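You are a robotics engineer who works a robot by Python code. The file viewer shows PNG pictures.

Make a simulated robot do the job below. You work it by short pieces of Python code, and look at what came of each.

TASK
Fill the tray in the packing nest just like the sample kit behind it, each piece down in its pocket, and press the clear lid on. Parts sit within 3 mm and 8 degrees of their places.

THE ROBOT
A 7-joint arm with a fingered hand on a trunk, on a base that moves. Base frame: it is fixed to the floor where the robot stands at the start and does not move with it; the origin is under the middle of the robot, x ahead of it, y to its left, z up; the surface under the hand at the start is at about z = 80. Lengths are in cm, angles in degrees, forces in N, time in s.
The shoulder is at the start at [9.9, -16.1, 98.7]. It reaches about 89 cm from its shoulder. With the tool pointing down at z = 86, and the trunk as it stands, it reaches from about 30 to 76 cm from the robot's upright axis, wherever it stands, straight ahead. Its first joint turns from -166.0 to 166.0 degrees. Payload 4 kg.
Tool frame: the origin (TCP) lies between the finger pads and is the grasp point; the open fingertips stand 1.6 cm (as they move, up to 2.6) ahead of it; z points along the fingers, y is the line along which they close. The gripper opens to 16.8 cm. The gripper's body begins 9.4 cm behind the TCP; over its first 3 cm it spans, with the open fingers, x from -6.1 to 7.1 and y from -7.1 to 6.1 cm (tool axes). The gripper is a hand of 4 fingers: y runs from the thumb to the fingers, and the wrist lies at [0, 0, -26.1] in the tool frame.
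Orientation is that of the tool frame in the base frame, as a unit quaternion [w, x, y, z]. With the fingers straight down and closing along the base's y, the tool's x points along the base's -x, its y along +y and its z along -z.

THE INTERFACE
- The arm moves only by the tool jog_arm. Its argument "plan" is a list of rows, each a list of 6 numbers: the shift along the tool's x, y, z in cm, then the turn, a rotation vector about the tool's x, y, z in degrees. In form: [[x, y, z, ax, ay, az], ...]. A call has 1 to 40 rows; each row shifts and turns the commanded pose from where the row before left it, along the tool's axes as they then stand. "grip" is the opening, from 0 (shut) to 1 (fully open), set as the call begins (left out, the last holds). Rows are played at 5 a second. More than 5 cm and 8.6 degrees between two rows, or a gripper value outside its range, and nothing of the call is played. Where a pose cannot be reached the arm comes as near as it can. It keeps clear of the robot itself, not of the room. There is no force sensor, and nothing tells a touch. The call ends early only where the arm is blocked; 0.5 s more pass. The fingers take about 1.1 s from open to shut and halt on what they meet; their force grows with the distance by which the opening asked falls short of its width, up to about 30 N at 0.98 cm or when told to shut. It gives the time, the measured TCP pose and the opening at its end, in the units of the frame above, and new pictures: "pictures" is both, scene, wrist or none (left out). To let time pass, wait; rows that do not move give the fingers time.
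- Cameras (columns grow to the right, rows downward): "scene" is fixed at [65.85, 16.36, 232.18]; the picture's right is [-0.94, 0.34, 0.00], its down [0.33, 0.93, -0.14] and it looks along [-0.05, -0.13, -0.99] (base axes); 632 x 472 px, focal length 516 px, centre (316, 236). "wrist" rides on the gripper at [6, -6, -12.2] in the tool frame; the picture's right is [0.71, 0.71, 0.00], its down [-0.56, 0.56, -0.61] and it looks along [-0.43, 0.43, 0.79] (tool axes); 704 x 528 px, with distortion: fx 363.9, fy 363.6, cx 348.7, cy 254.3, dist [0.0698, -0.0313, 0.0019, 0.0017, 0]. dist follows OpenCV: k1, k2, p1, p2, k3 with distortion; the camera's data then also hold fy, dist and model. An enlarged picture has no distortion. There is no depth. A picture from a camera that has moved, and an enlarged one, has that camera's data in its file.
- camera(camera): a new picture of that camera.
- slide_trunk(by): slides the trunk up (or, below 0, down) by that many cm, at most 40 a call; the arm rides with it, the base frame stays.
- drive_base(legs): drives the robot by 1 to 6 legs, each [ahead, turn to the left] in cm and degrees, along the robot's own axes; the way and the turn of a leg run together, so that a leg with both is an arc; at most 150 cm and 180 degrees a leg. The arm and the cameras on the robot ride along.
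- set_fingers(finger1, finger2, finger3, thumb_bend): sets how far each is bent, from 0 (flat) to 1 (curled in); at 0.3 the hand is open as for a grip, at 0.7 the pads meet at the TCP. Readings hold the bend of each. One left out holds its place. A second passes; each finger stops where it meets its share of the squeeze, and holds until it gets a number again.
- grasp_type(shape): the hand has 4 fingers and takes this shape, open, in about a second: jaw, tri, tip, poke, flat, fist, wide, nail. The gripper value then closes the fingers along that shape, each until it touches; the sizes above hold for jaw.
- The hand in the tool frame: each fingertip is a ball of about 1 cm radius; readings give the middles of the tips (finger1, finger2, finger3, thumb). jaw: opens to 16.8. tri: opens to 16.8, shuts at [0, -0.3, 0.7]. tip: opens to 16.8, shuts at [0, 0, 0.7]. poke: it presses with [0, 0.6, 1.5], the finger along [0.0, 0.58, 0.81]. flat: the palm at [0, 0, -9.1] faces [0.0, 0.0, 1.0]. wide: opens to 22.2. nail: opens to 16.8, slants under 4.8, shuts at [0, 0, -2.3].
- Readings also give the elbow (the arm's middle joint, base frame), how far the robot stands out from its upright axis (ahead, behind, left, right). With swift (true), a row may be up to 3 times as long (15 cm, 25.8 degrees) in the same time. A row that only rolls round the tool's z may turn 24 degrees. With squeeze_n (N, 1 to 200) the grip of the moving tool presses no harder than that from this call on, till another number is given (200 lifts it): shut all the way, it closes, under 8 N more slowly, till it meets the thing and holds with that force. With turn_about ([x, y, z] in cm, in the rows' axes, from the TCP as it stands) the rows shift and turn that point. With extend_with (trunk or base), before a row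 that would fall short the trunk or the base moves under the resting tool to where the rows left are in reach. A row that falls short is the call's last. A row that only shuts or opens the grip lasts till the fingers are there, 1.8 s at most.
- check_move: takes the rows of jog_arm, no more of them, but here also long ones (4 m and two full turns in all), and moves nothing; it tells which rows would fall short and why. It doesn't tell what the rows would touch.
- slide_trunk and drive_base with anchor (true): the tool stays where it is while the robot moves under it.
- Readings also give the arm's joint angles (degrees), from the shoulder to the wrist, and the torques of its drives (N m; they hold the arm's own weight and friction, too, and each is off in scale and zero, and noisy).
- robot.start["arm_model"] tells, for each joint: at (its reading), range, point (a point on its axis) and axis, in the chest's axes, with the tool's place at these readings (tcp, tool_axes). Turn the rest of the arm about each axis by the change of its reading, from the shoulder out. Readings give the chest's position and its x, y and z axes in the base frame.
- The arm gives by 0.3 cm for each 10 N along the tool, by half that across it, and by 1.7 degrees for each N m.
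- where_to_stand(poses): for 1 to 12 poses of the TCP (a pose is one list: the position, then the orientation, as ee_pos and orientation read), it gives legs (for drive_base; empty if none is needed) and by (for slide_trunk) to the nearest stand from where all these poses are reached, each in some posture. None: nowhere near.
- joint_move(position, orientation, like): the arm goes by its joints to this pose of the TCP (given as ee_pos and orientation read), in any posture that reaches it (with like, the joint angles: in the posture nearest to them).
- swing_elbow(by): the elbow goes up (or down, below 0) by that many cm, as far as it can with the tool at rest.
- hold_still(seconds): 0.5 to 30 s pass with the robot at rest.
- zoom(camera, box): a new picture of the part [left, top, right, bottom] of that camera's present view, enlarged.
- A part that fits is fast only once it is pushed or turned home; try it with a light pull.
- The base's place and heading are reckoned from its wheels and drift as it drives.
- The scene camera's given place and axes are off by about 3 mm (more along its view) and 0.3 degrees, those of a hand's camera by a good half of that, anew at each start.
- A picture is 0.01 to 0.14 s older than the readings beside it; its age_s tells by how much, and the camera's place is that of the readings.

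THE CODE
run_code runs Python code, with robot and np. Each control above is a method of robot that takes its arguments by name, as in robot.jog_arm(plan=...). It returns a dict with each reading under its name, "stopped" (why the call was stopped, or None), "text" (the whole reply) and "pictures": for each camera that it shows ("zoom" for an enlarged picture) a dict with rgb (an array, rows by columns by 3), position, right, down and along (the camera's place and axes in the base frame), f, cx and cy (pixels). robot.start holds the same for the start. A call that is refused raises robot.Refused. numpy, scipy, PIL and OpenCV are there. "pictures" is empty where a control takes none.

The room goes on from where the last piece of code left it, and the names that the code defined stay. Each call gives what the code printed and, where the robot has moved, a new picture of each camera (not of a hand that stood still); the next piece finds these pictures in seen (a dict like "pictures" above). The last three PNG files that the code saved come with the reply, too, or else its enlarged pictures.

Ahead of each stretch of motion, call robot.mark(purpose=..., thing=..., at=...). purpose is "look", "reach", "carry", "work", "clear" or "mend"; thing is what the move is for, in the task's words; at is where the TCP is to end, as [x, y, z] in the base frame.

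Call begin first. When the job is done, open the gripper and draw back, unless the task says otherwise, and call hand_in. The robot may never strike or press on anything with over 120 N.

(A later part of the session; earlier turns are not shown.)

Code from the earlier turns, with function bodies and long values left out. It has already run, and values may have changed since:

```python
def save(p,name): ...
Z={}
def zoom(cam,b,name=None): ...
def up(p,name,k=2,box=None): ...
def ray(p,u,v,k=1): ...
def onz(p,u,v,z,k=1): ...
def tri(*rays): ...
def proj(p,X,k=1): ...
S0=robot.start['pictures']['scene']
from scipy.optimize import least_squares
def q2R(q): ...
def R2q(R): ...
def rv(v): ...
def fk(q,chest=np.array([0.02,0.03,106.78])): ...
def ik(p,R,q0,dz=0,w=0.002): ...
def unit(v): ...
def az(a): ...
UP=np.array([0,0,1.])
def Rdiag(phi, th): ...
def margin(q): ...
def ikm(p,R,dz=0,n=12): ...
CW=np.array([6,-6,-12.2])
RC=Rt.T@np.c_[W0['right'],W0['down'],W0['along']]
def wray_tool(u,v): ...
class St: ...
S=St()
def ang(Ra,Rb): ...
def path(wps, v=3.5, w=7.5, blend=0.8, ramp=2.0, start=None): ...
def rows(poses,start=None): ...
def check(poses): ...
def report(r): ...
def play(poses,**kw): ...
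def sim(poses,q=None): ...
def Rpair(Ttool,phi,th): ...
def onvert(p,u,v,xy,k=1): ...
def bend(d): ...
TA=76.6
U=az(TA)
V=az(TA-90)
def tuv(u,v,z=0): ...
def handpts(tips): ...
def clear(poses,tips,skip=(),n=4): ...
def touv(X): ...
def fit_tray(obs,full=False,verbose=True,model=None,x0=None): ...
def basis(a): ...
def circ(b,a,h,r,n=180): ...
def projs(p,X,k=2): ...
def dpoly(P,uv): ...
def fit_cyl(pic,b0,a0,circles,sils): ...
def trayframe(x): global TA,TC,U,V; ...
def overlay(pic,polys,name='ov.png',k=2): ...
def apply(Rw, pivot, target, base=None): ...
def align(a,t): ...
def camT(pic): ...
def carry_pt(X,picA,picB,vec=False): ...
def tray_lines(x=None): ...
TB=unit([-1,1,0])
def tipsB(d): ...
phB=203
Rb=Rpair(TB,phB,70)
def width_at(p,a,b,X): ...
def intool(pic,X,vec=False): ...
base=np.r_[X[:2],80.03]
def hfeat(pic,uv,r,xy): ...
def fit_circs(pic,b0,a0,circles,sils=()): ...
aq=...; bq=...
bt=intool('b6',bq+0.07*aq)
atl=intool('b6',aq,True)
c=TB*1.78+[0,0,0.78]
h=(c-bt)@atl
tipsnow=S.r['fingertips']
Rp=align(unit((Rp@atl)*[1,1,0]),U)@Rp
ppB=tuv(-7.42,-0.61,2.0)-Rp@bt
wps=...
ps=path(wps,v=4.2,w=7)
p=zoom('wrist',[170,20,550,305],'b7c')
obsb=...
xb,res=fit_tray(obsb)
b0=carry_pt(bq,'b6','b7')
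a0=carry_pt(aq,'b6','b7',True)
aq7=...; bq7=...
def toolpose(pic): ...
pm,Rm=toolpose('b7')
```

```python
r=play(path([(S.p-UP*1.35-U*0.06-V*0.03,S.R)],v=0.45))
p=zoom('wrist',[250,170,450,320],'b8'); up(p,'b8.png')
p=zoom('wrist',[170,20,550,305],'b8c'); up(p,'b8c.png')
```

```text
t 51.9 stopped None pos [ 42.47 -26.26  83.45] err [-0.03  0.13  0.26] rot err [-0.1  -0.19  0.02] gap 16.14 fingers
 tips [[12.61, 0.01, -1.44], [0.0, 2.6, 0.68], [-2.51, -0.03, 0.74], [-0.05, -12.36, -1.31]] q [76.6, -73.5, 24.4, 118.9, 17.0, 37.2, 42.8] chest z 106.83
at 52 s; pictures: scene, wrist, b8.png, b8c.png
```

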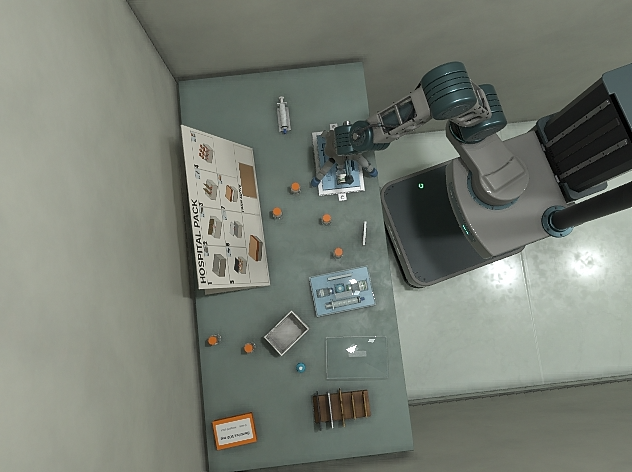

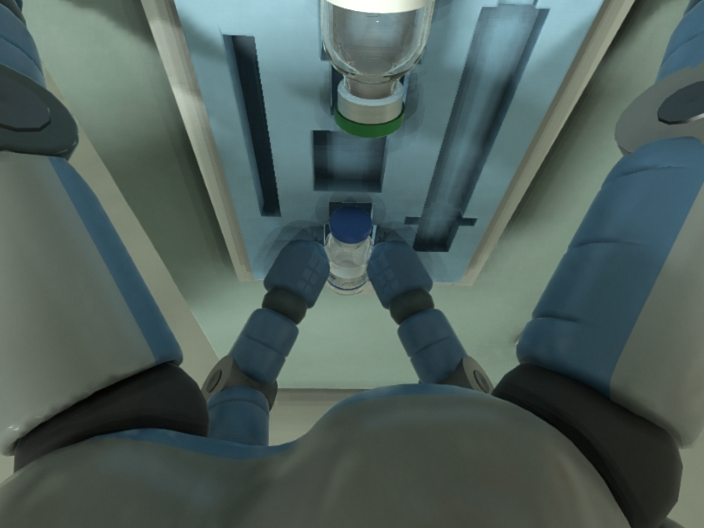

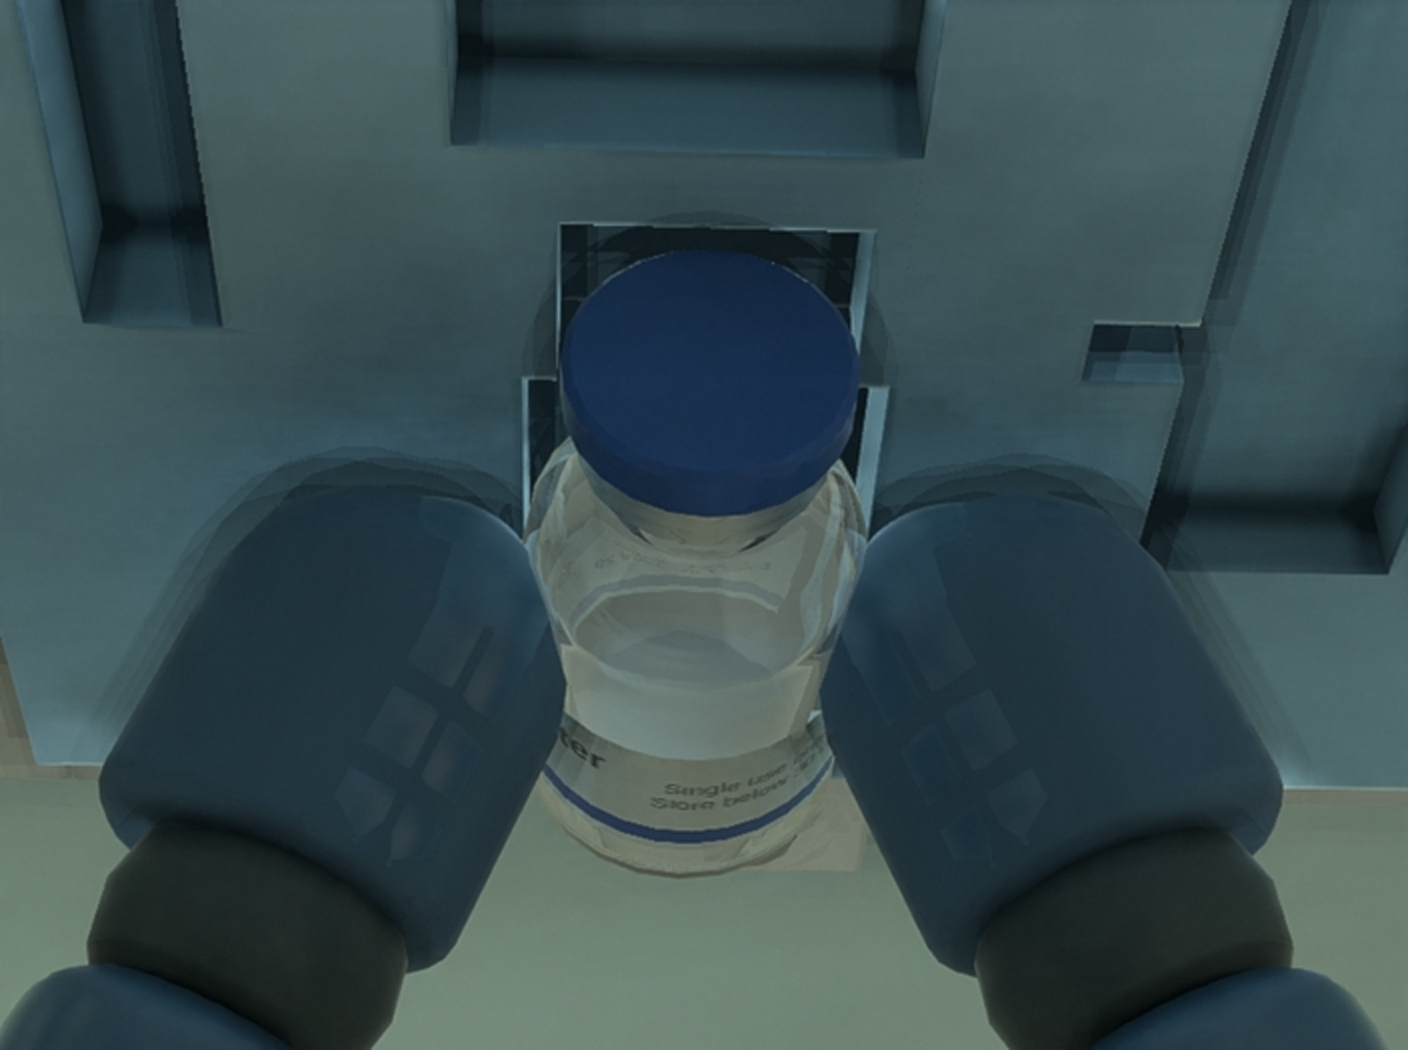

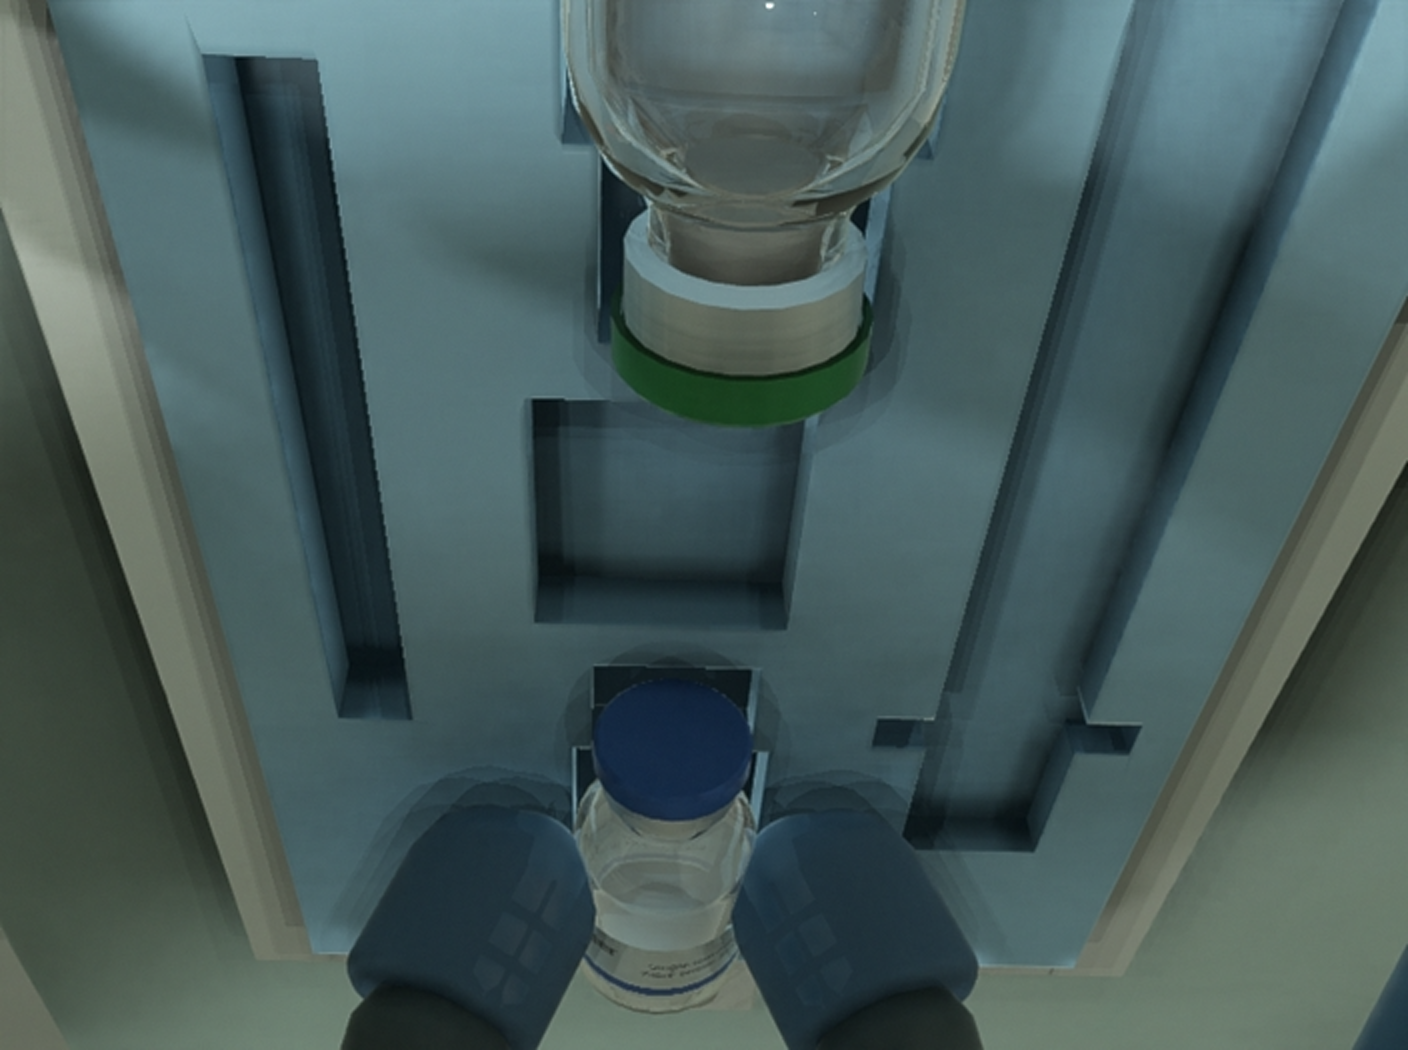

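```python
obsb=[('b8',dict(a2=(449,144),a1=(924,157),b_nr=(556,222),b_nl=(877,231),b_sr=(520,377),b_sl=(890,387),l2=(81,323),l1=(222,326),s1=(1389,574),fl4=(1093,323),fl3=(1082,380),trt=(35,764))),
('b8c',dict(a3=(524,398),fl2=(1141,725),fl1=(1130,754),tlt=(1075,966),trt=(312,951),g_sr=(561,142),g_sl=(933,159),l3=(202,54),l4=(318,60)))]
xb,res=fit_tray(obsb); trayframe(xb)
b0=carry_pt(bq,'b6','b8'); a0=carry_pt(aq,'b6','b8',True)
print('rigid',touv(b0+0.07*a0),touv(b0+4.75*a0))
pm,Rm=toolpose('b8'); print('tips',[touv(pm+Rm@np.array(t)) for t in S.r['fingertips']])
```

```text
fit [ 43.98 -23.48  81.74  76.31] rms 2.42 max 7.5
rigid [-7.39 -0.65  0.74] [-2.72 -0.66  1.07]
tips [array([6.32, 7.79, 0.79]), array([-4.92,  1.18,  1.25]), array([-5.01, -2.45,  1.16]), array([ 5.33, -9.88,  0.65])]
at 52 s; pictures: none, as the robot has not moved
```

```python
robot.mark(purpose='clear',thing='blue vial',at=[float(x) for x in S.p+UP*7])
r=robot.set_fingers(finger2=0.59,finger3=0.59); S.r=r; report(r)
p=zoom('wrist',[250,170,450,320],'b9'); up(p,'b9.png')
```

```text
t 53.1 stopped None pos [ 42.47 -26.26  83.48] err [-0.03  0.13  0.29] rot err [-0.21 -0.22  0.03] gap 16.14 fingers
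 tips [[12.61, 0.01, -1.44], [-0.02, 3.23, 0.67], [-3.1, -0.03, 0.73], [-0.05, -12.36, -1.31]] q [76.6, -73.5, 24.4, 118.9, 17.0, 37.2, 42.8] chest z 106.83
at 53 s; pictures: scene, wrist, b9.png
```

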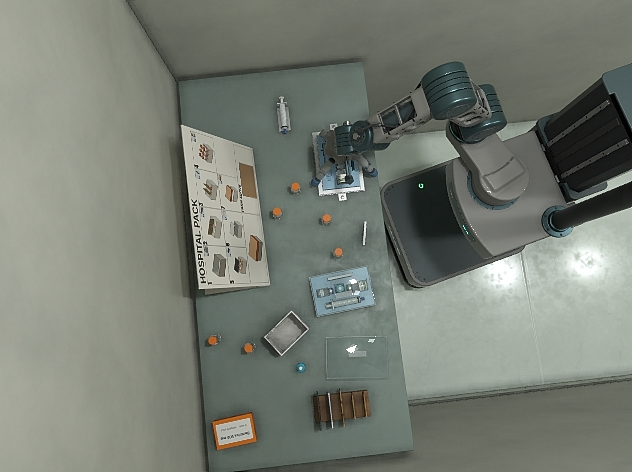

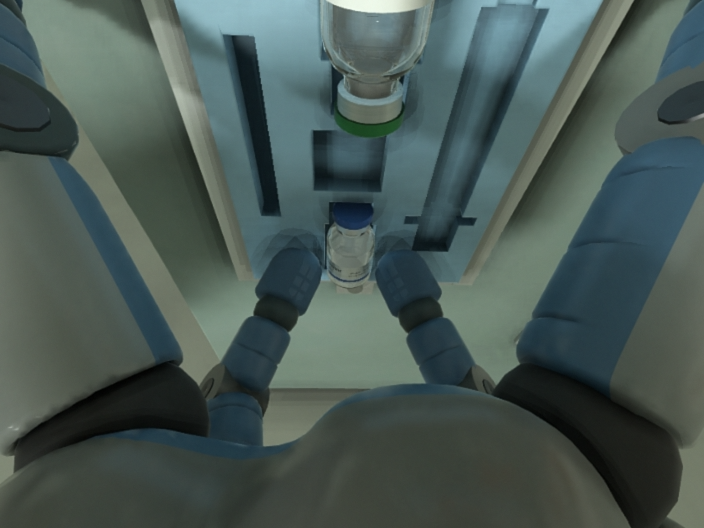

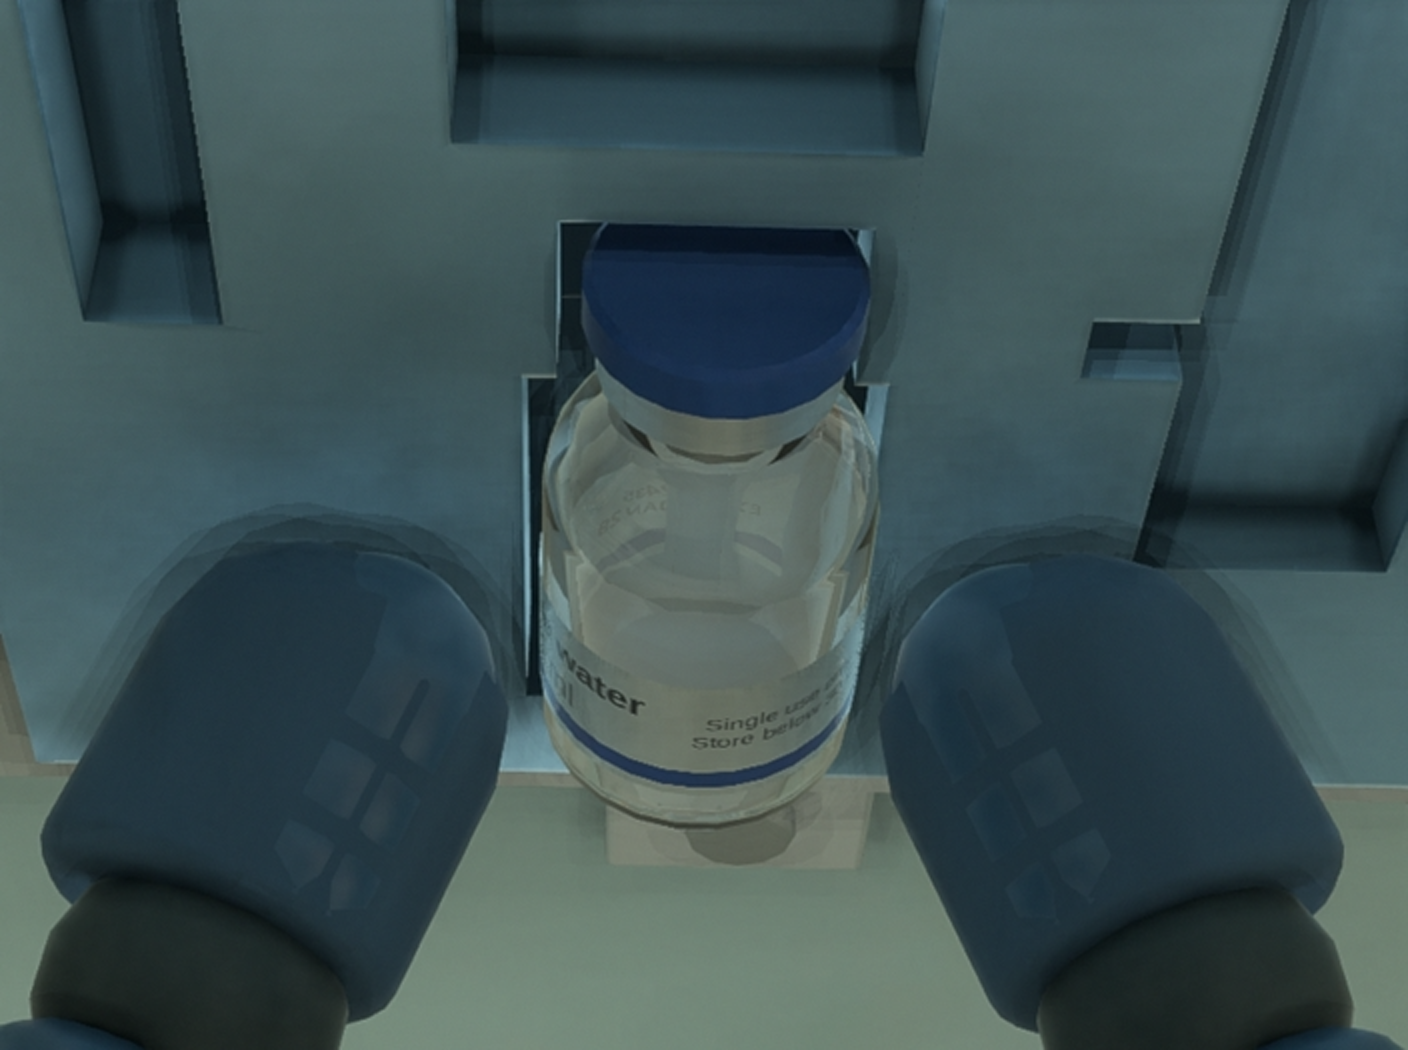

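```python
Z['b9']['position']=Z['b8']['position']; 
for k in ('right','down','along'): Z['b9'][k]=Z['b8'][k]
b9_,a9_=fit_circs('b9',tuv(-7.47,-0.6,0.35),U,[(0.83,1.11,[(700,787),(610,766),(790,766)]),(4.38,0.875,[(725,418),(640,395),(810,396)]),(4.69,0.875,[(725,378),(582,280),(871,288)])])
print(touv(b9_+0.07*a9_),touv(b9_+4.75*a9_))
trayframe([43.93,-23.48,81.81,76.42])
print('wall foot',[touv(onz(S0,*q,0)) for q in [(376,137),(520,121)]],'table end',[touv(onz(S0,*q,80)) for q in [(178,81),(362,61)]])
SB=np.array([-0.35,0,0])
for n,q in dict(back=(574,146),flange=(583,245),tip=(633,712),black=(625,608)).items(): print(n,touv(onz(Z['syr6'],*q,82.2,2)+SB))
def Rdown(xaz): x=az(xaz); z=-UP; return np.c_[x,np.cross(z,x),z]
```

```text
res [1.4 0.9 0.5 2.2 1.1 1.7 1.5 0.8 0.6]
[-7.41 -0.58  0.29] [-2.73 -0.56  0.26]
wall foot [array([-32.74, -24.54, -81.81]), array([-33.2 , -92.71, -81.81])] table end [array([-30.95,  47.05,  -1.81]), array([-31.35, -10.68,  -1.81])]
back [-21.32  15.21   0.39]
flange [-19.3   15.24   0.39]
tip [-9.83 15.21  0.39]
black [-11.92  15.15   0.39]
at 53 s; pictures: none, as the robot has not moved
```

```python
r=play(path([(S.p+UP*5.5,S.R)],v=2.5,ramp=1.5))
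Rs=Rdown(TA); sy=tuv(-15.7,15.22,0.4)
robot.mark(purpose='reach',thing='syringe',at=[float(x) for x in sy+UP*1.0])
robot.grasp_type(shape='tip')
TIPS=[[12.5,0,-1.4],[0,2.7,0.7],[-12.5,0,-1.4],[0,-2.7,0.7]]
ps=path([((S.p+sy)/2*[1,1,0]+UP*92,Rdown(58)),(sy+UP*5.5,Rs,2.5)],v=3.2,w=7)
print(check(ps),clear(ps,TIPS))
r=play(ps,grip=0.2,squeeze_n=20)
p=zoom('wrist',[170,60,550,345],'s1'); up(p,'s1.png')
```

```text
t 54.4 stopped None pos [ 42.52 -26.31  88.9 ] err [0.02 0.08 0.21] rot err [-0.14 -0.44  0.05] gap 16.14 fingers
 tips [[12.61, 0.01, -1.44], [-0.02, 3.23, 0.67], [-3.17, 0.02, 0.74], [-0.05, -12.36, -1.31]] q [75.5, -72.6, 16.1, 117.6, 19.7, 46.3, 39.0] chest z 106.83
every row is in reach
fingertips at the last pose, as now bent (base frame): [[58.0, -30.1, 89.3], [64.1, -44.4, 87.3], [52.2, -53.9, 89.0], [46.0, -40.0, 87.4]] [('syr', (3.04, 10, 7)), ('o1', (4.49, 1, 0)), ('tray', (5.01, 0, 21)), ('nest', (5.64, 0, 21))]
t 58.1 stopped None pos [ 55.13 -41.99  87.89] err [0.09 0.32 0.18] rot err [ 0.    0.   -0.07] gap 3.28 tip
 tips [[12.16, 0.03, -1.16], [0.02, 2.24, 0.51], [-12.3, 0.0, -1.17], [-0.03, -2.28, 0.59]] q [67.4, -35.3, 49.8, 61.5, 0.0, 68.8, -18.5] chest z 106.88
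at 58 s; pictures: scene, wrist, s1.png
```

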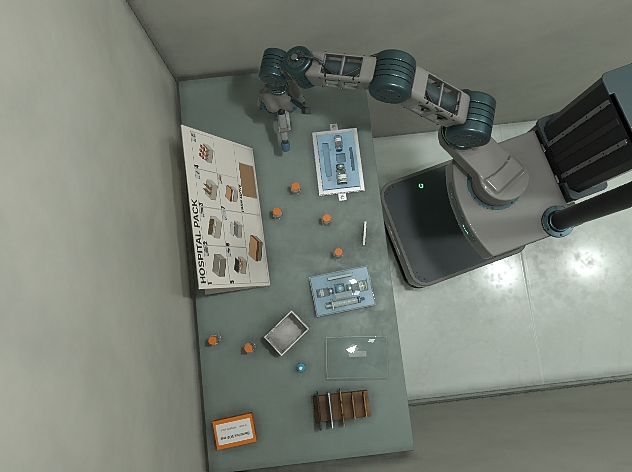

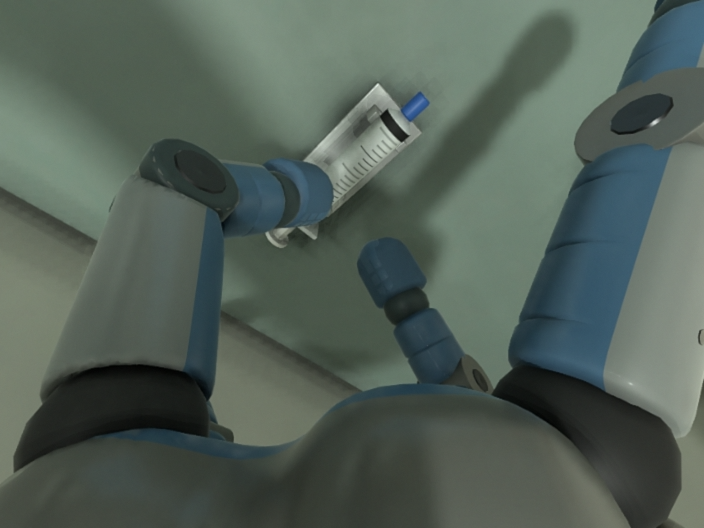

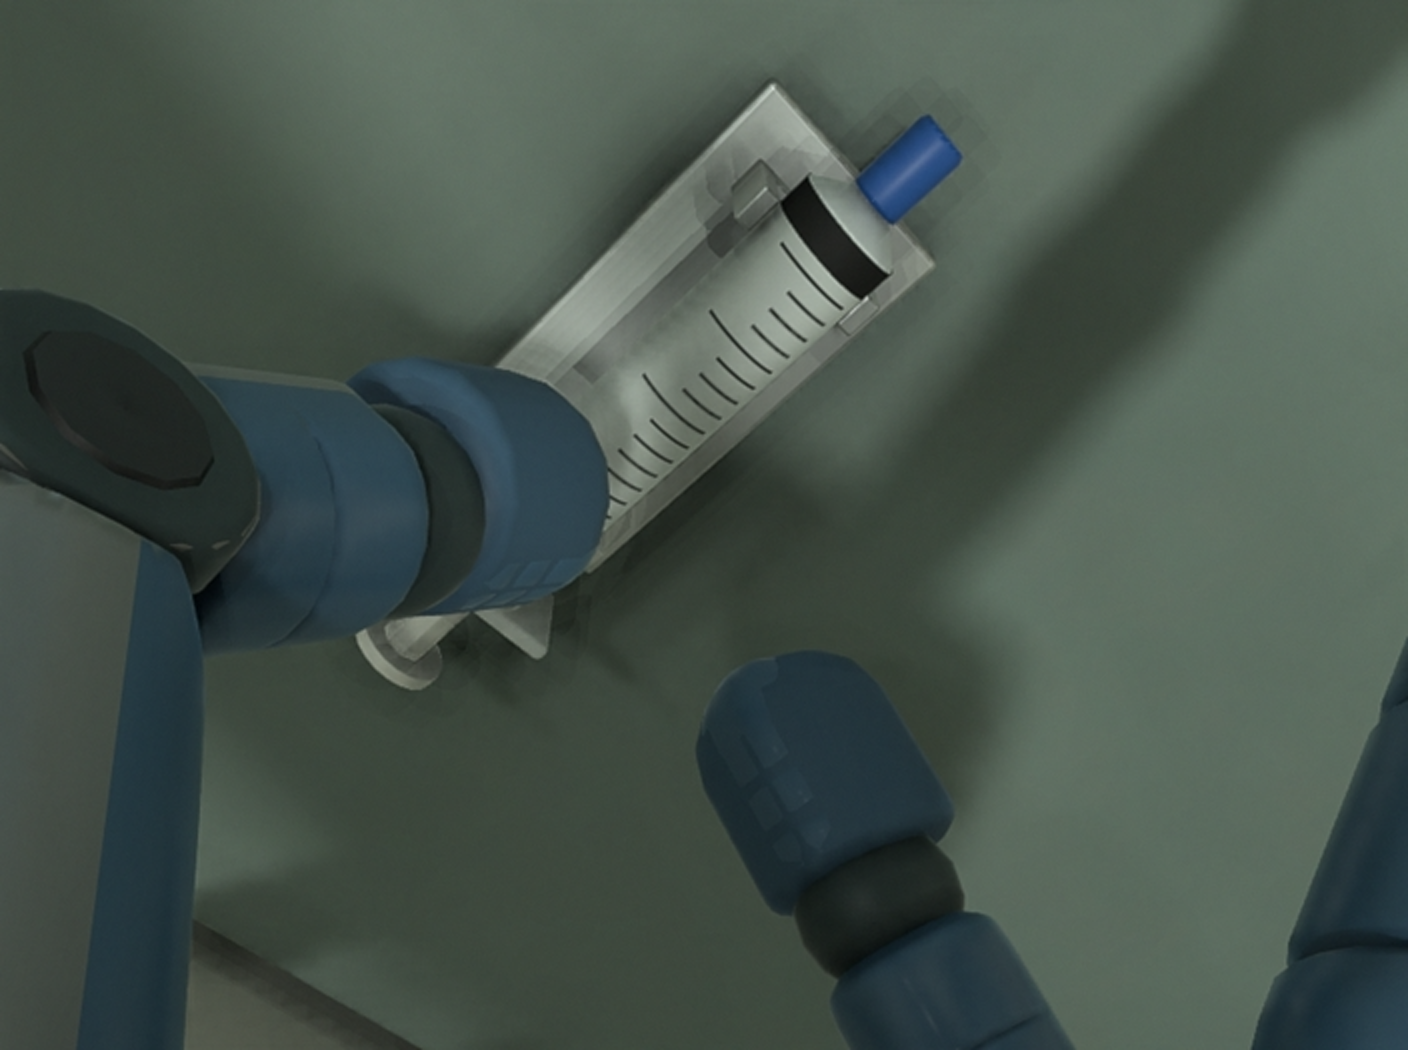

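```python
p=zoom('wrist',[330,70,450,160],'s1b'); up(p,'s1b.png')
for z in [80.3]:
  for s_,w_ in [((722,662),(773,82)),((542,684),(935,264))]:
    a_=onz(Z['syr6'],*s_,z,2); b_=onz(Z['s1'],*w_,z,2); print(touv(a_),touv(b_),b_-a_)
bias=b_-a_
def triS(s_,w_,bias,ps='syr6',pw='s1'):
    o,d=ray(Z[ps],*s_,2); X,e=tri((o+bias,d),ray(Z[pw],*w_,2)); return touv(X),e
for bias in [b_-a_]:
  for n,(s_,w_) in dict(tip=((634,710),(948,134)),fl=((507,240),(541,659)),back=((574,152),(398,655))).items(): print(n,triS(s_,w_,bias))
Xs=[61,16,82]
print('barrel d',width_at(Z['kit6'],(681,589),(697,683),Xs),'len',width_at(Z['kit6'],(368,699),(985,572),Xs),'flange w',width_at(Z['kit6'],(470,592),(500,761),Xs), 'barrel syr6',width_at(Z['syr6'],(565,450),(651,442),[55,-42,82]))
```

```text
[-11.25  13.77  -1.51] [-11.6   13.2   -1.51] [-0.63 -0.21 -0.  ]
[-11.18  17.3   -1.51] [-11.59  16.7   -1.51] [-0.67 -0.26 -0.  ]
tip (array([-10.3 ,  14.92,   0.04]), [0.03, 0.03])
fl (array([-19.74,  16.44,   0.61]), [0.04, 0.04])
back (array([-21.68,  14.99,  -0.  ]), [0.02, 0.02])
barrel d 1.748256417003975 len 11.549710523721153 flange w 3.1470175113491776 barrel syr6 1.6692458210508003
at 58 s; pictures: s1b.png
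```

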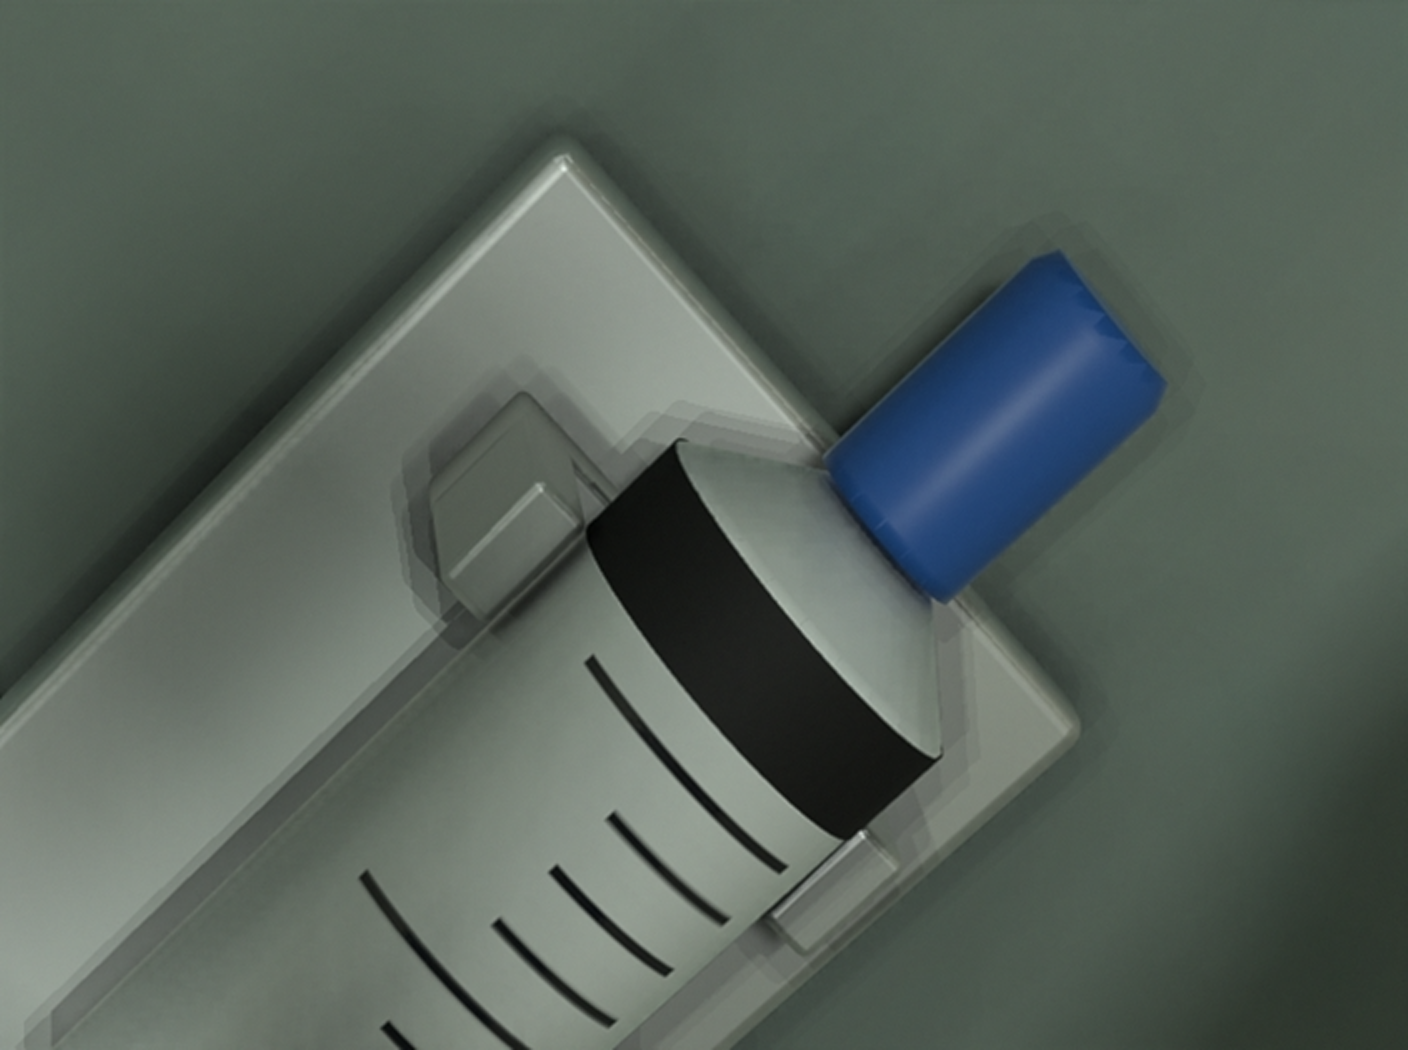

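```python
CB=0.11*RC[:,0]   # the wrist camera sits this much to its right of the stated place (from the fingertips in its pictures)
def goto_rel(pic,target_tcp): 
    pm,Rm=toolpose(pic); return S.p+(target_tcp+Rm@CB-pm)
tgt=goto_rel('s1',tuv(-16.15,14.96,0.35+0.62))
print(tgt-S.p)
r=play(path([(tgt+UP*1.5,Rs),(tgt,Rs)],v=1.4))
p=zoom('wrist',[220,110,520,335],'s2'); up(p,'s2.png')
```

```text
[-0.11 -0.6  -4.93]
t 59.7 stopped None pos [ 55.09 -42.75  83.12] err [0.16 0.17 0.34] rot err [ 0.    0.   -0.14] gap 3.39 tip
 tips [[12.43, -0.02, -1.35], [0.0, 2.53, 0.78], [-12.35, 0.02, -1.24], [-0.05, -2.62, 0.5]] q [67.1, -34.2, 54.9, 62.1, 0.0, 63.1, -19.2] chest z 106.88
at 60 s; pictures: scene, wrist, s2.png
```

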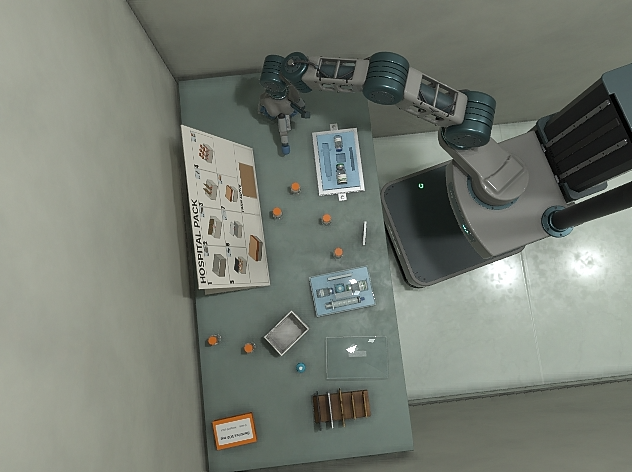

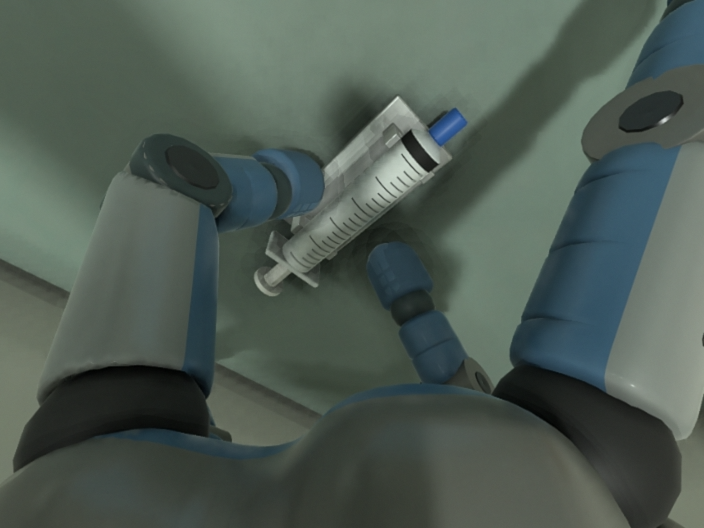

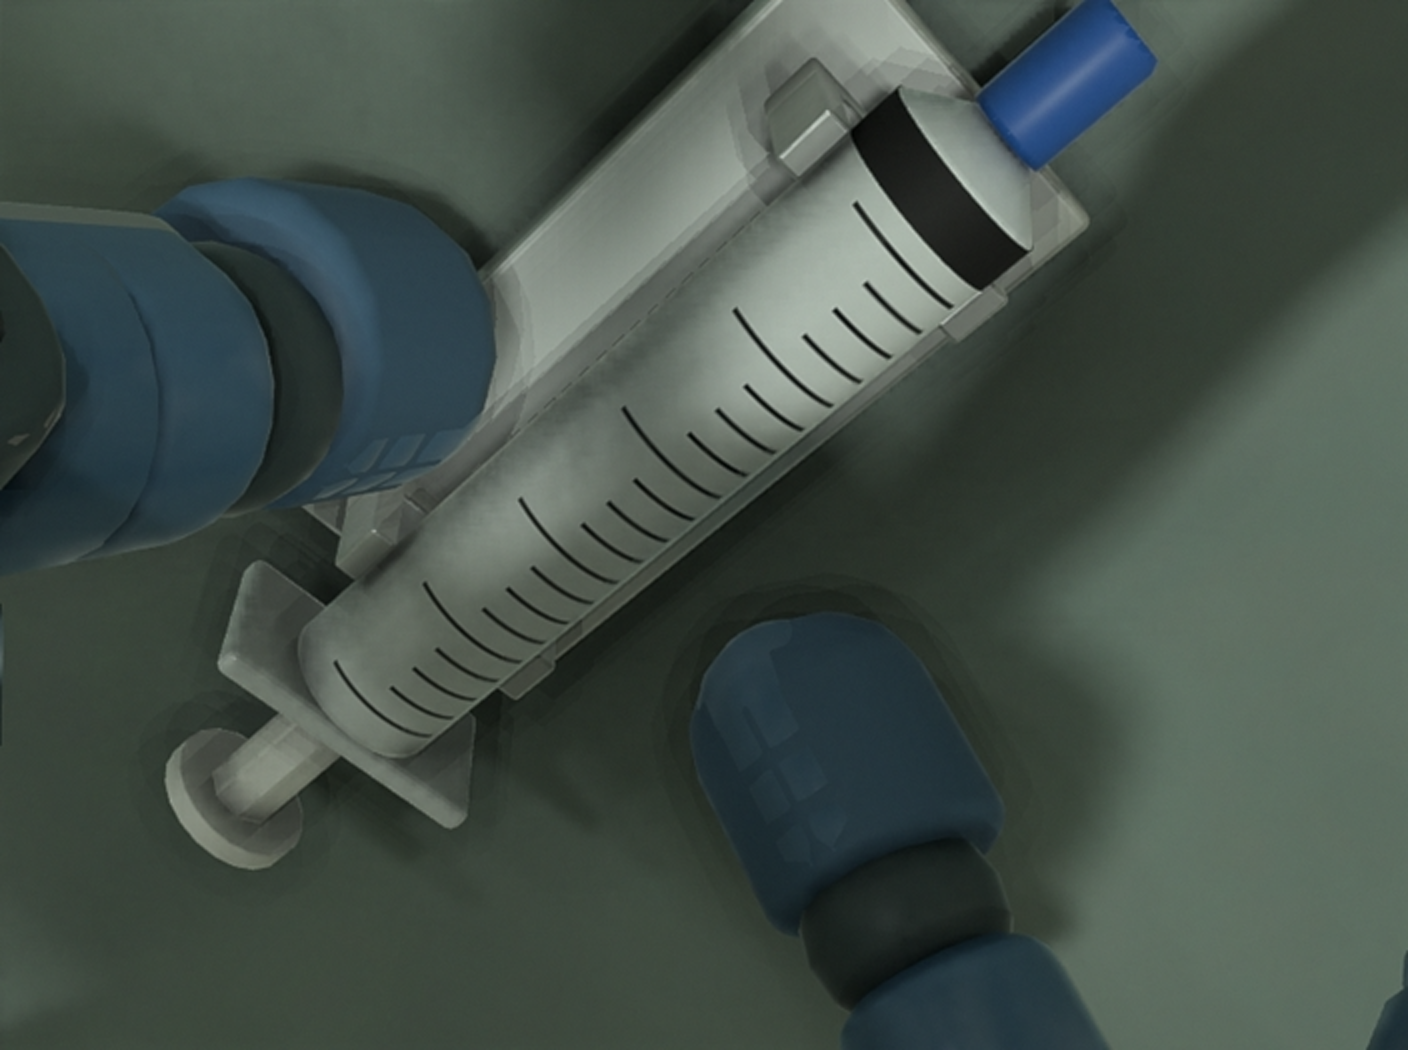

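```python
def sil_axis(pic,A,B,r):
    # axis of a cylinder of radius r from its two outline edges
    p=Z[pic]; o=np.array(p['position']); ns=[]
    for pts,oth in ((A,B),(B,A)):
        D=np.array([ray(p,*q,2)[1] for q in pts]); n=np.linalg.svd(D)[2][-1]
        if n@ray(p,*oth[0],2)[1]<0: n=-n
        ns.append(n)
    a=unit(np.cross(*ns)); x=np.linalg.solve(np.array([ns[0],ns[1],a]),[r,r,0]); return o+x,a
A_=[(901,88),(851,130),(420,527),(325,607)]; B_=[(1030,252),(982,291),(830,407),(620,584),(430,740)]
for rr in (0.83,0.85,0.87):
    x,a=sil_axis('s2',A_,B_,rr); a=a*np.sign(a@U); print(rr,touv(x+a*((tuv(-16,0)-x)@U)),a@U,a@V,a[2])
for z in (-0.2,0,0.2):
    t=touv(onz(Z['s2'],1133,28,81.81+z,2)); k=touv(onz(Z['s2'],228,806,81.81+z,2)); f1=touv(onz(Z['s2'],219,664,81.81+z+0.75,2)); f2=touv(onz(Z['s2'],455,829,81.81+z+0.75,2))
    print(z,t,k,np.linalg.norm(t-k),f1,f2,np.linalg.norm(f1-f2))
print('plate',touv(onz(Z['s2'],1089,222,80.3,2)))
pm,Rm=toolpose('s2'); pm=pm-Rm@CB; print([touv(pm+Rm@np.array(t)) for t in S.r['fingertips']], touv(pm))
```

```text
0.83 [-16.    15.03   0.  ] 0.9994722582747547 -0.01186779839750387 0.030238391166828783
0.85 [-16.    15.17  -0.32] 0.9994722582747547 -0.01186779839750387 0.030238391166828783
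0.87 [-16.    15.3   -0.64] 0.9994722582747547 -0.01186779839750387 0.030238391166828783
-0.2 [-10.27  15.14  -0.2 ] [-21.88  15.13  -0.2 ] 11.60761878622368 [-19.83  13.64   0.55] [-19.84  16.66   0.55] 3.0203142283794797
0 [-10.27  15.06   0.  ] [-21.7   15.05   0.  ] 11.437543785692924 [-19.68  13.57   0.75] [-19.69  16.55   0.75] 2.9734876511953052
0.2 [-10.27  14.97   0.2 ] [-21.53  14.96   0.2 ] 11.267468785162164 [-19.53  13.5    0.95] [-19.54  16.43   0.95] 2.9266610740111267
plate [-11.57  16.89  -1.51]
[array([-3.83, 15.17,  2.59]), array([-16.26,  17.69,   0.46]), array([-28.61,  15.16,   2.48]), array([-16.3 ,  12.54,   0.75])] [-16.26  15.16   1.24]
at 60 s; pictures: none, as the robot has not moved
```

```python
r=play(path([(S.p-UP*0.33-V*0.08,Rs)],v=0.3))
r=play([(S.p,S.R)],grip=0.0,squeeze_n=8)
p=zoom('wrist',[220,90,520,315],'s3'); up(p,'s3.png')
```

```text
t 60.4 stopped None pos [ 55.   -42.71  82.75] err [0.15 0.19 0.3 ] rot err [ 0.    0.   -0.07] gap 3.39 tip
 tips [[12.43, -0.02, -1.35], [0.0, 2.53, 0.78], [-12.35, 0.02, -1.24], [-0.05, -2.62, 0.5]] q [67.2, -34.5, 55.0, 62.7, 0.1, 62.4, -19.1] chest z 106.88
t 62.1 stopped None pos [ 54.97 -42.71  82.76] err [0.12 0.19 0.31] rot err [-0.07  0.09 -0.07] gap 1.27 tip
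 tips [[11.34, -0.03, -0.44], [0.05, 1.35, 0.65], [-11.29, -0.01, -0.46], [0.01, -1.59, 0.59]] q [67.2, -34.5, 55.0, 62.7, 0.1, 62.4, -19.1] chest z 106.88
at 62 s; pictures: scene, wrist, s3.png
```

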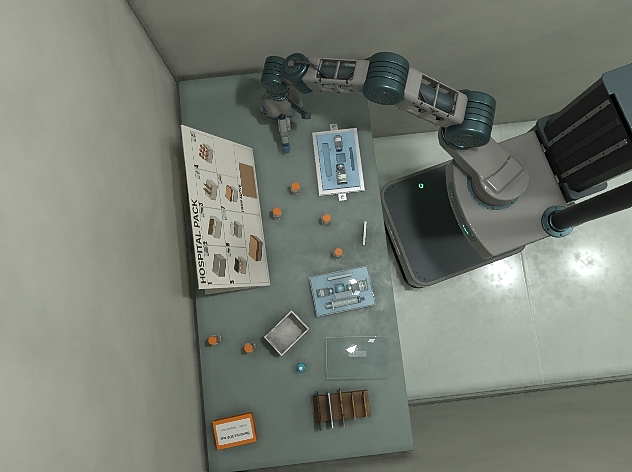

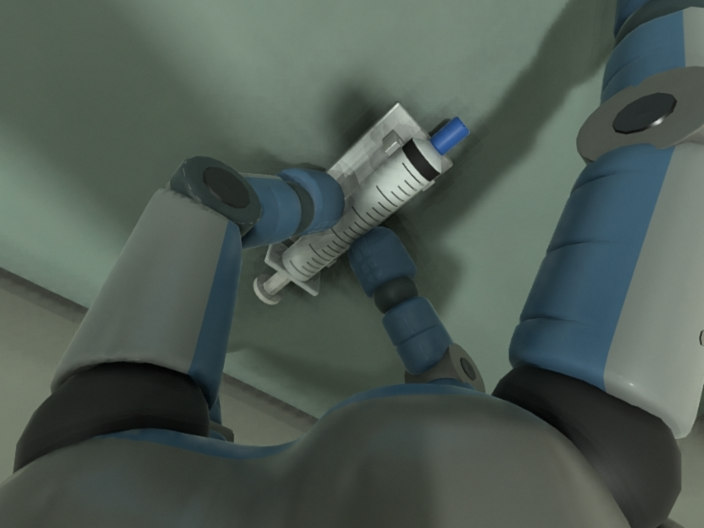

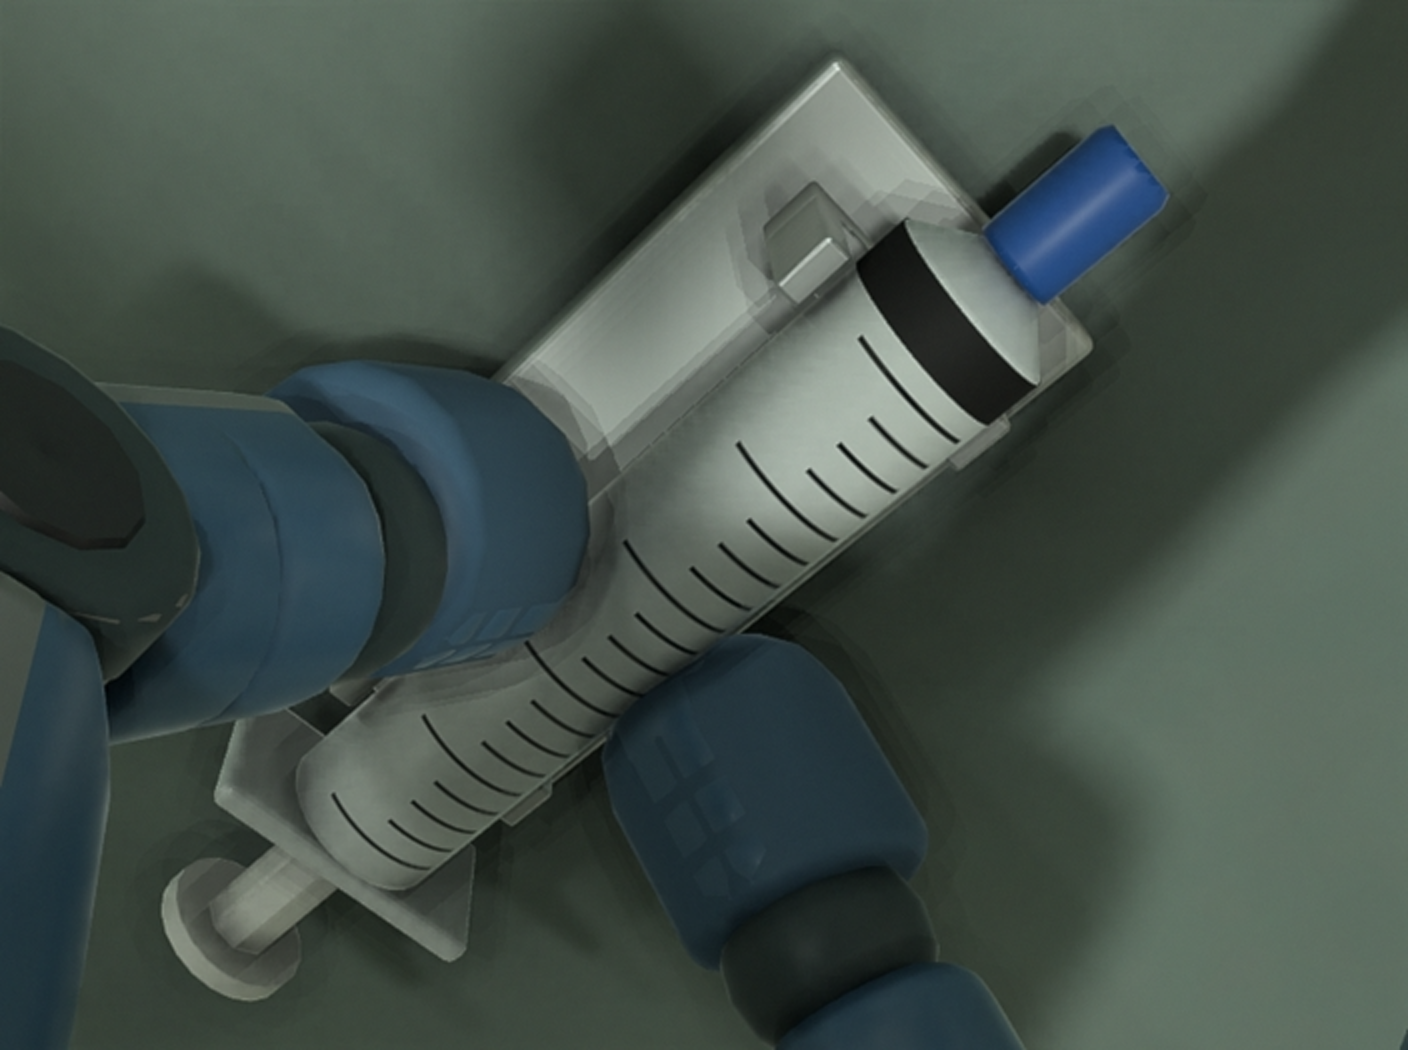

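```python
t3=onz(Z['s3'],1141,160,81.83,2); k3=onz(Z['s3'],222,937,81.83,2); print(touv(t3),touv(k3),np.linalg.norm(t3-k3))
tgt=S.p+tuv(5.71,3.38,1.7)-t3
robot.mark(purpose='carry',thing='syringe',at=[float(x) for x in tgt-UP*1.1])
ps=path([(S.p+UP*2.2,Rs,1.0),(S.p*0.75+tgt*0.25+UP*4.5,Rs),(tgt+UP*2.8,Rs),(tgt,Rs,1.0)],v=3,blend=0.6)
print(clear(ps[3:],S.r['fingertips']),[touv(x[0]).round(1).tolist() for x in ps])
r=play(ps)
p=zoom('wrist',[220,90,520,315],'s4'); up(p,'s4.png')
p=zoom('wrist',[200,0,560,270],'s4c'); up(p,'s4c.png')
```

```text
[-10.34  14.99   0.02] [-21.73  14.97   0.02] 11.39332339024831
[('tray', (0.7, 10, 7)), ('syr', (1.1, 0, 7)), ('nest', (1.33, 10, 7)), ('table', (2.48, 10, 7))] [[-16.3, 15.2, 0.9], [-16.3, 15.2, 1.6], [-16.0, 15.0, 2.7], [-14.6, 14.0, 3.9], [-12.5, 12.4, 5.1], [-10.2, 10.8, 5.4], [-7.8, 9.1, 5.4], [-5.4, 7.3, 5.3], [-3.1, 5.6, 5.2], [-1.1, 4.1, 5.0], [-0.3, 3.6, 4.3], [-0.3, 3.6, 3.3], [-0.3, 3.6, 2.6], [-0.3, 3.6, 2.3]]
t 65.5 stopped None pos [ 47.45 -24.28  84.22] err [0.11 0.29 0.09] rot err [ 0.    0.   -0.07] gap 1.26 tip
 tips [[9.77, -0.03, 0.45], [0.05, 1.35, 0.65], [-9.79, 0.01, 0.48], [0.04, -1.46, 0.59]] q [77.9, -65.7, 29.0, 105.5, 0.0, 45.6, 1.4] chest z 106.65
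at 65 s; pictures: scene, wrist, s4.png, s4c.png
```

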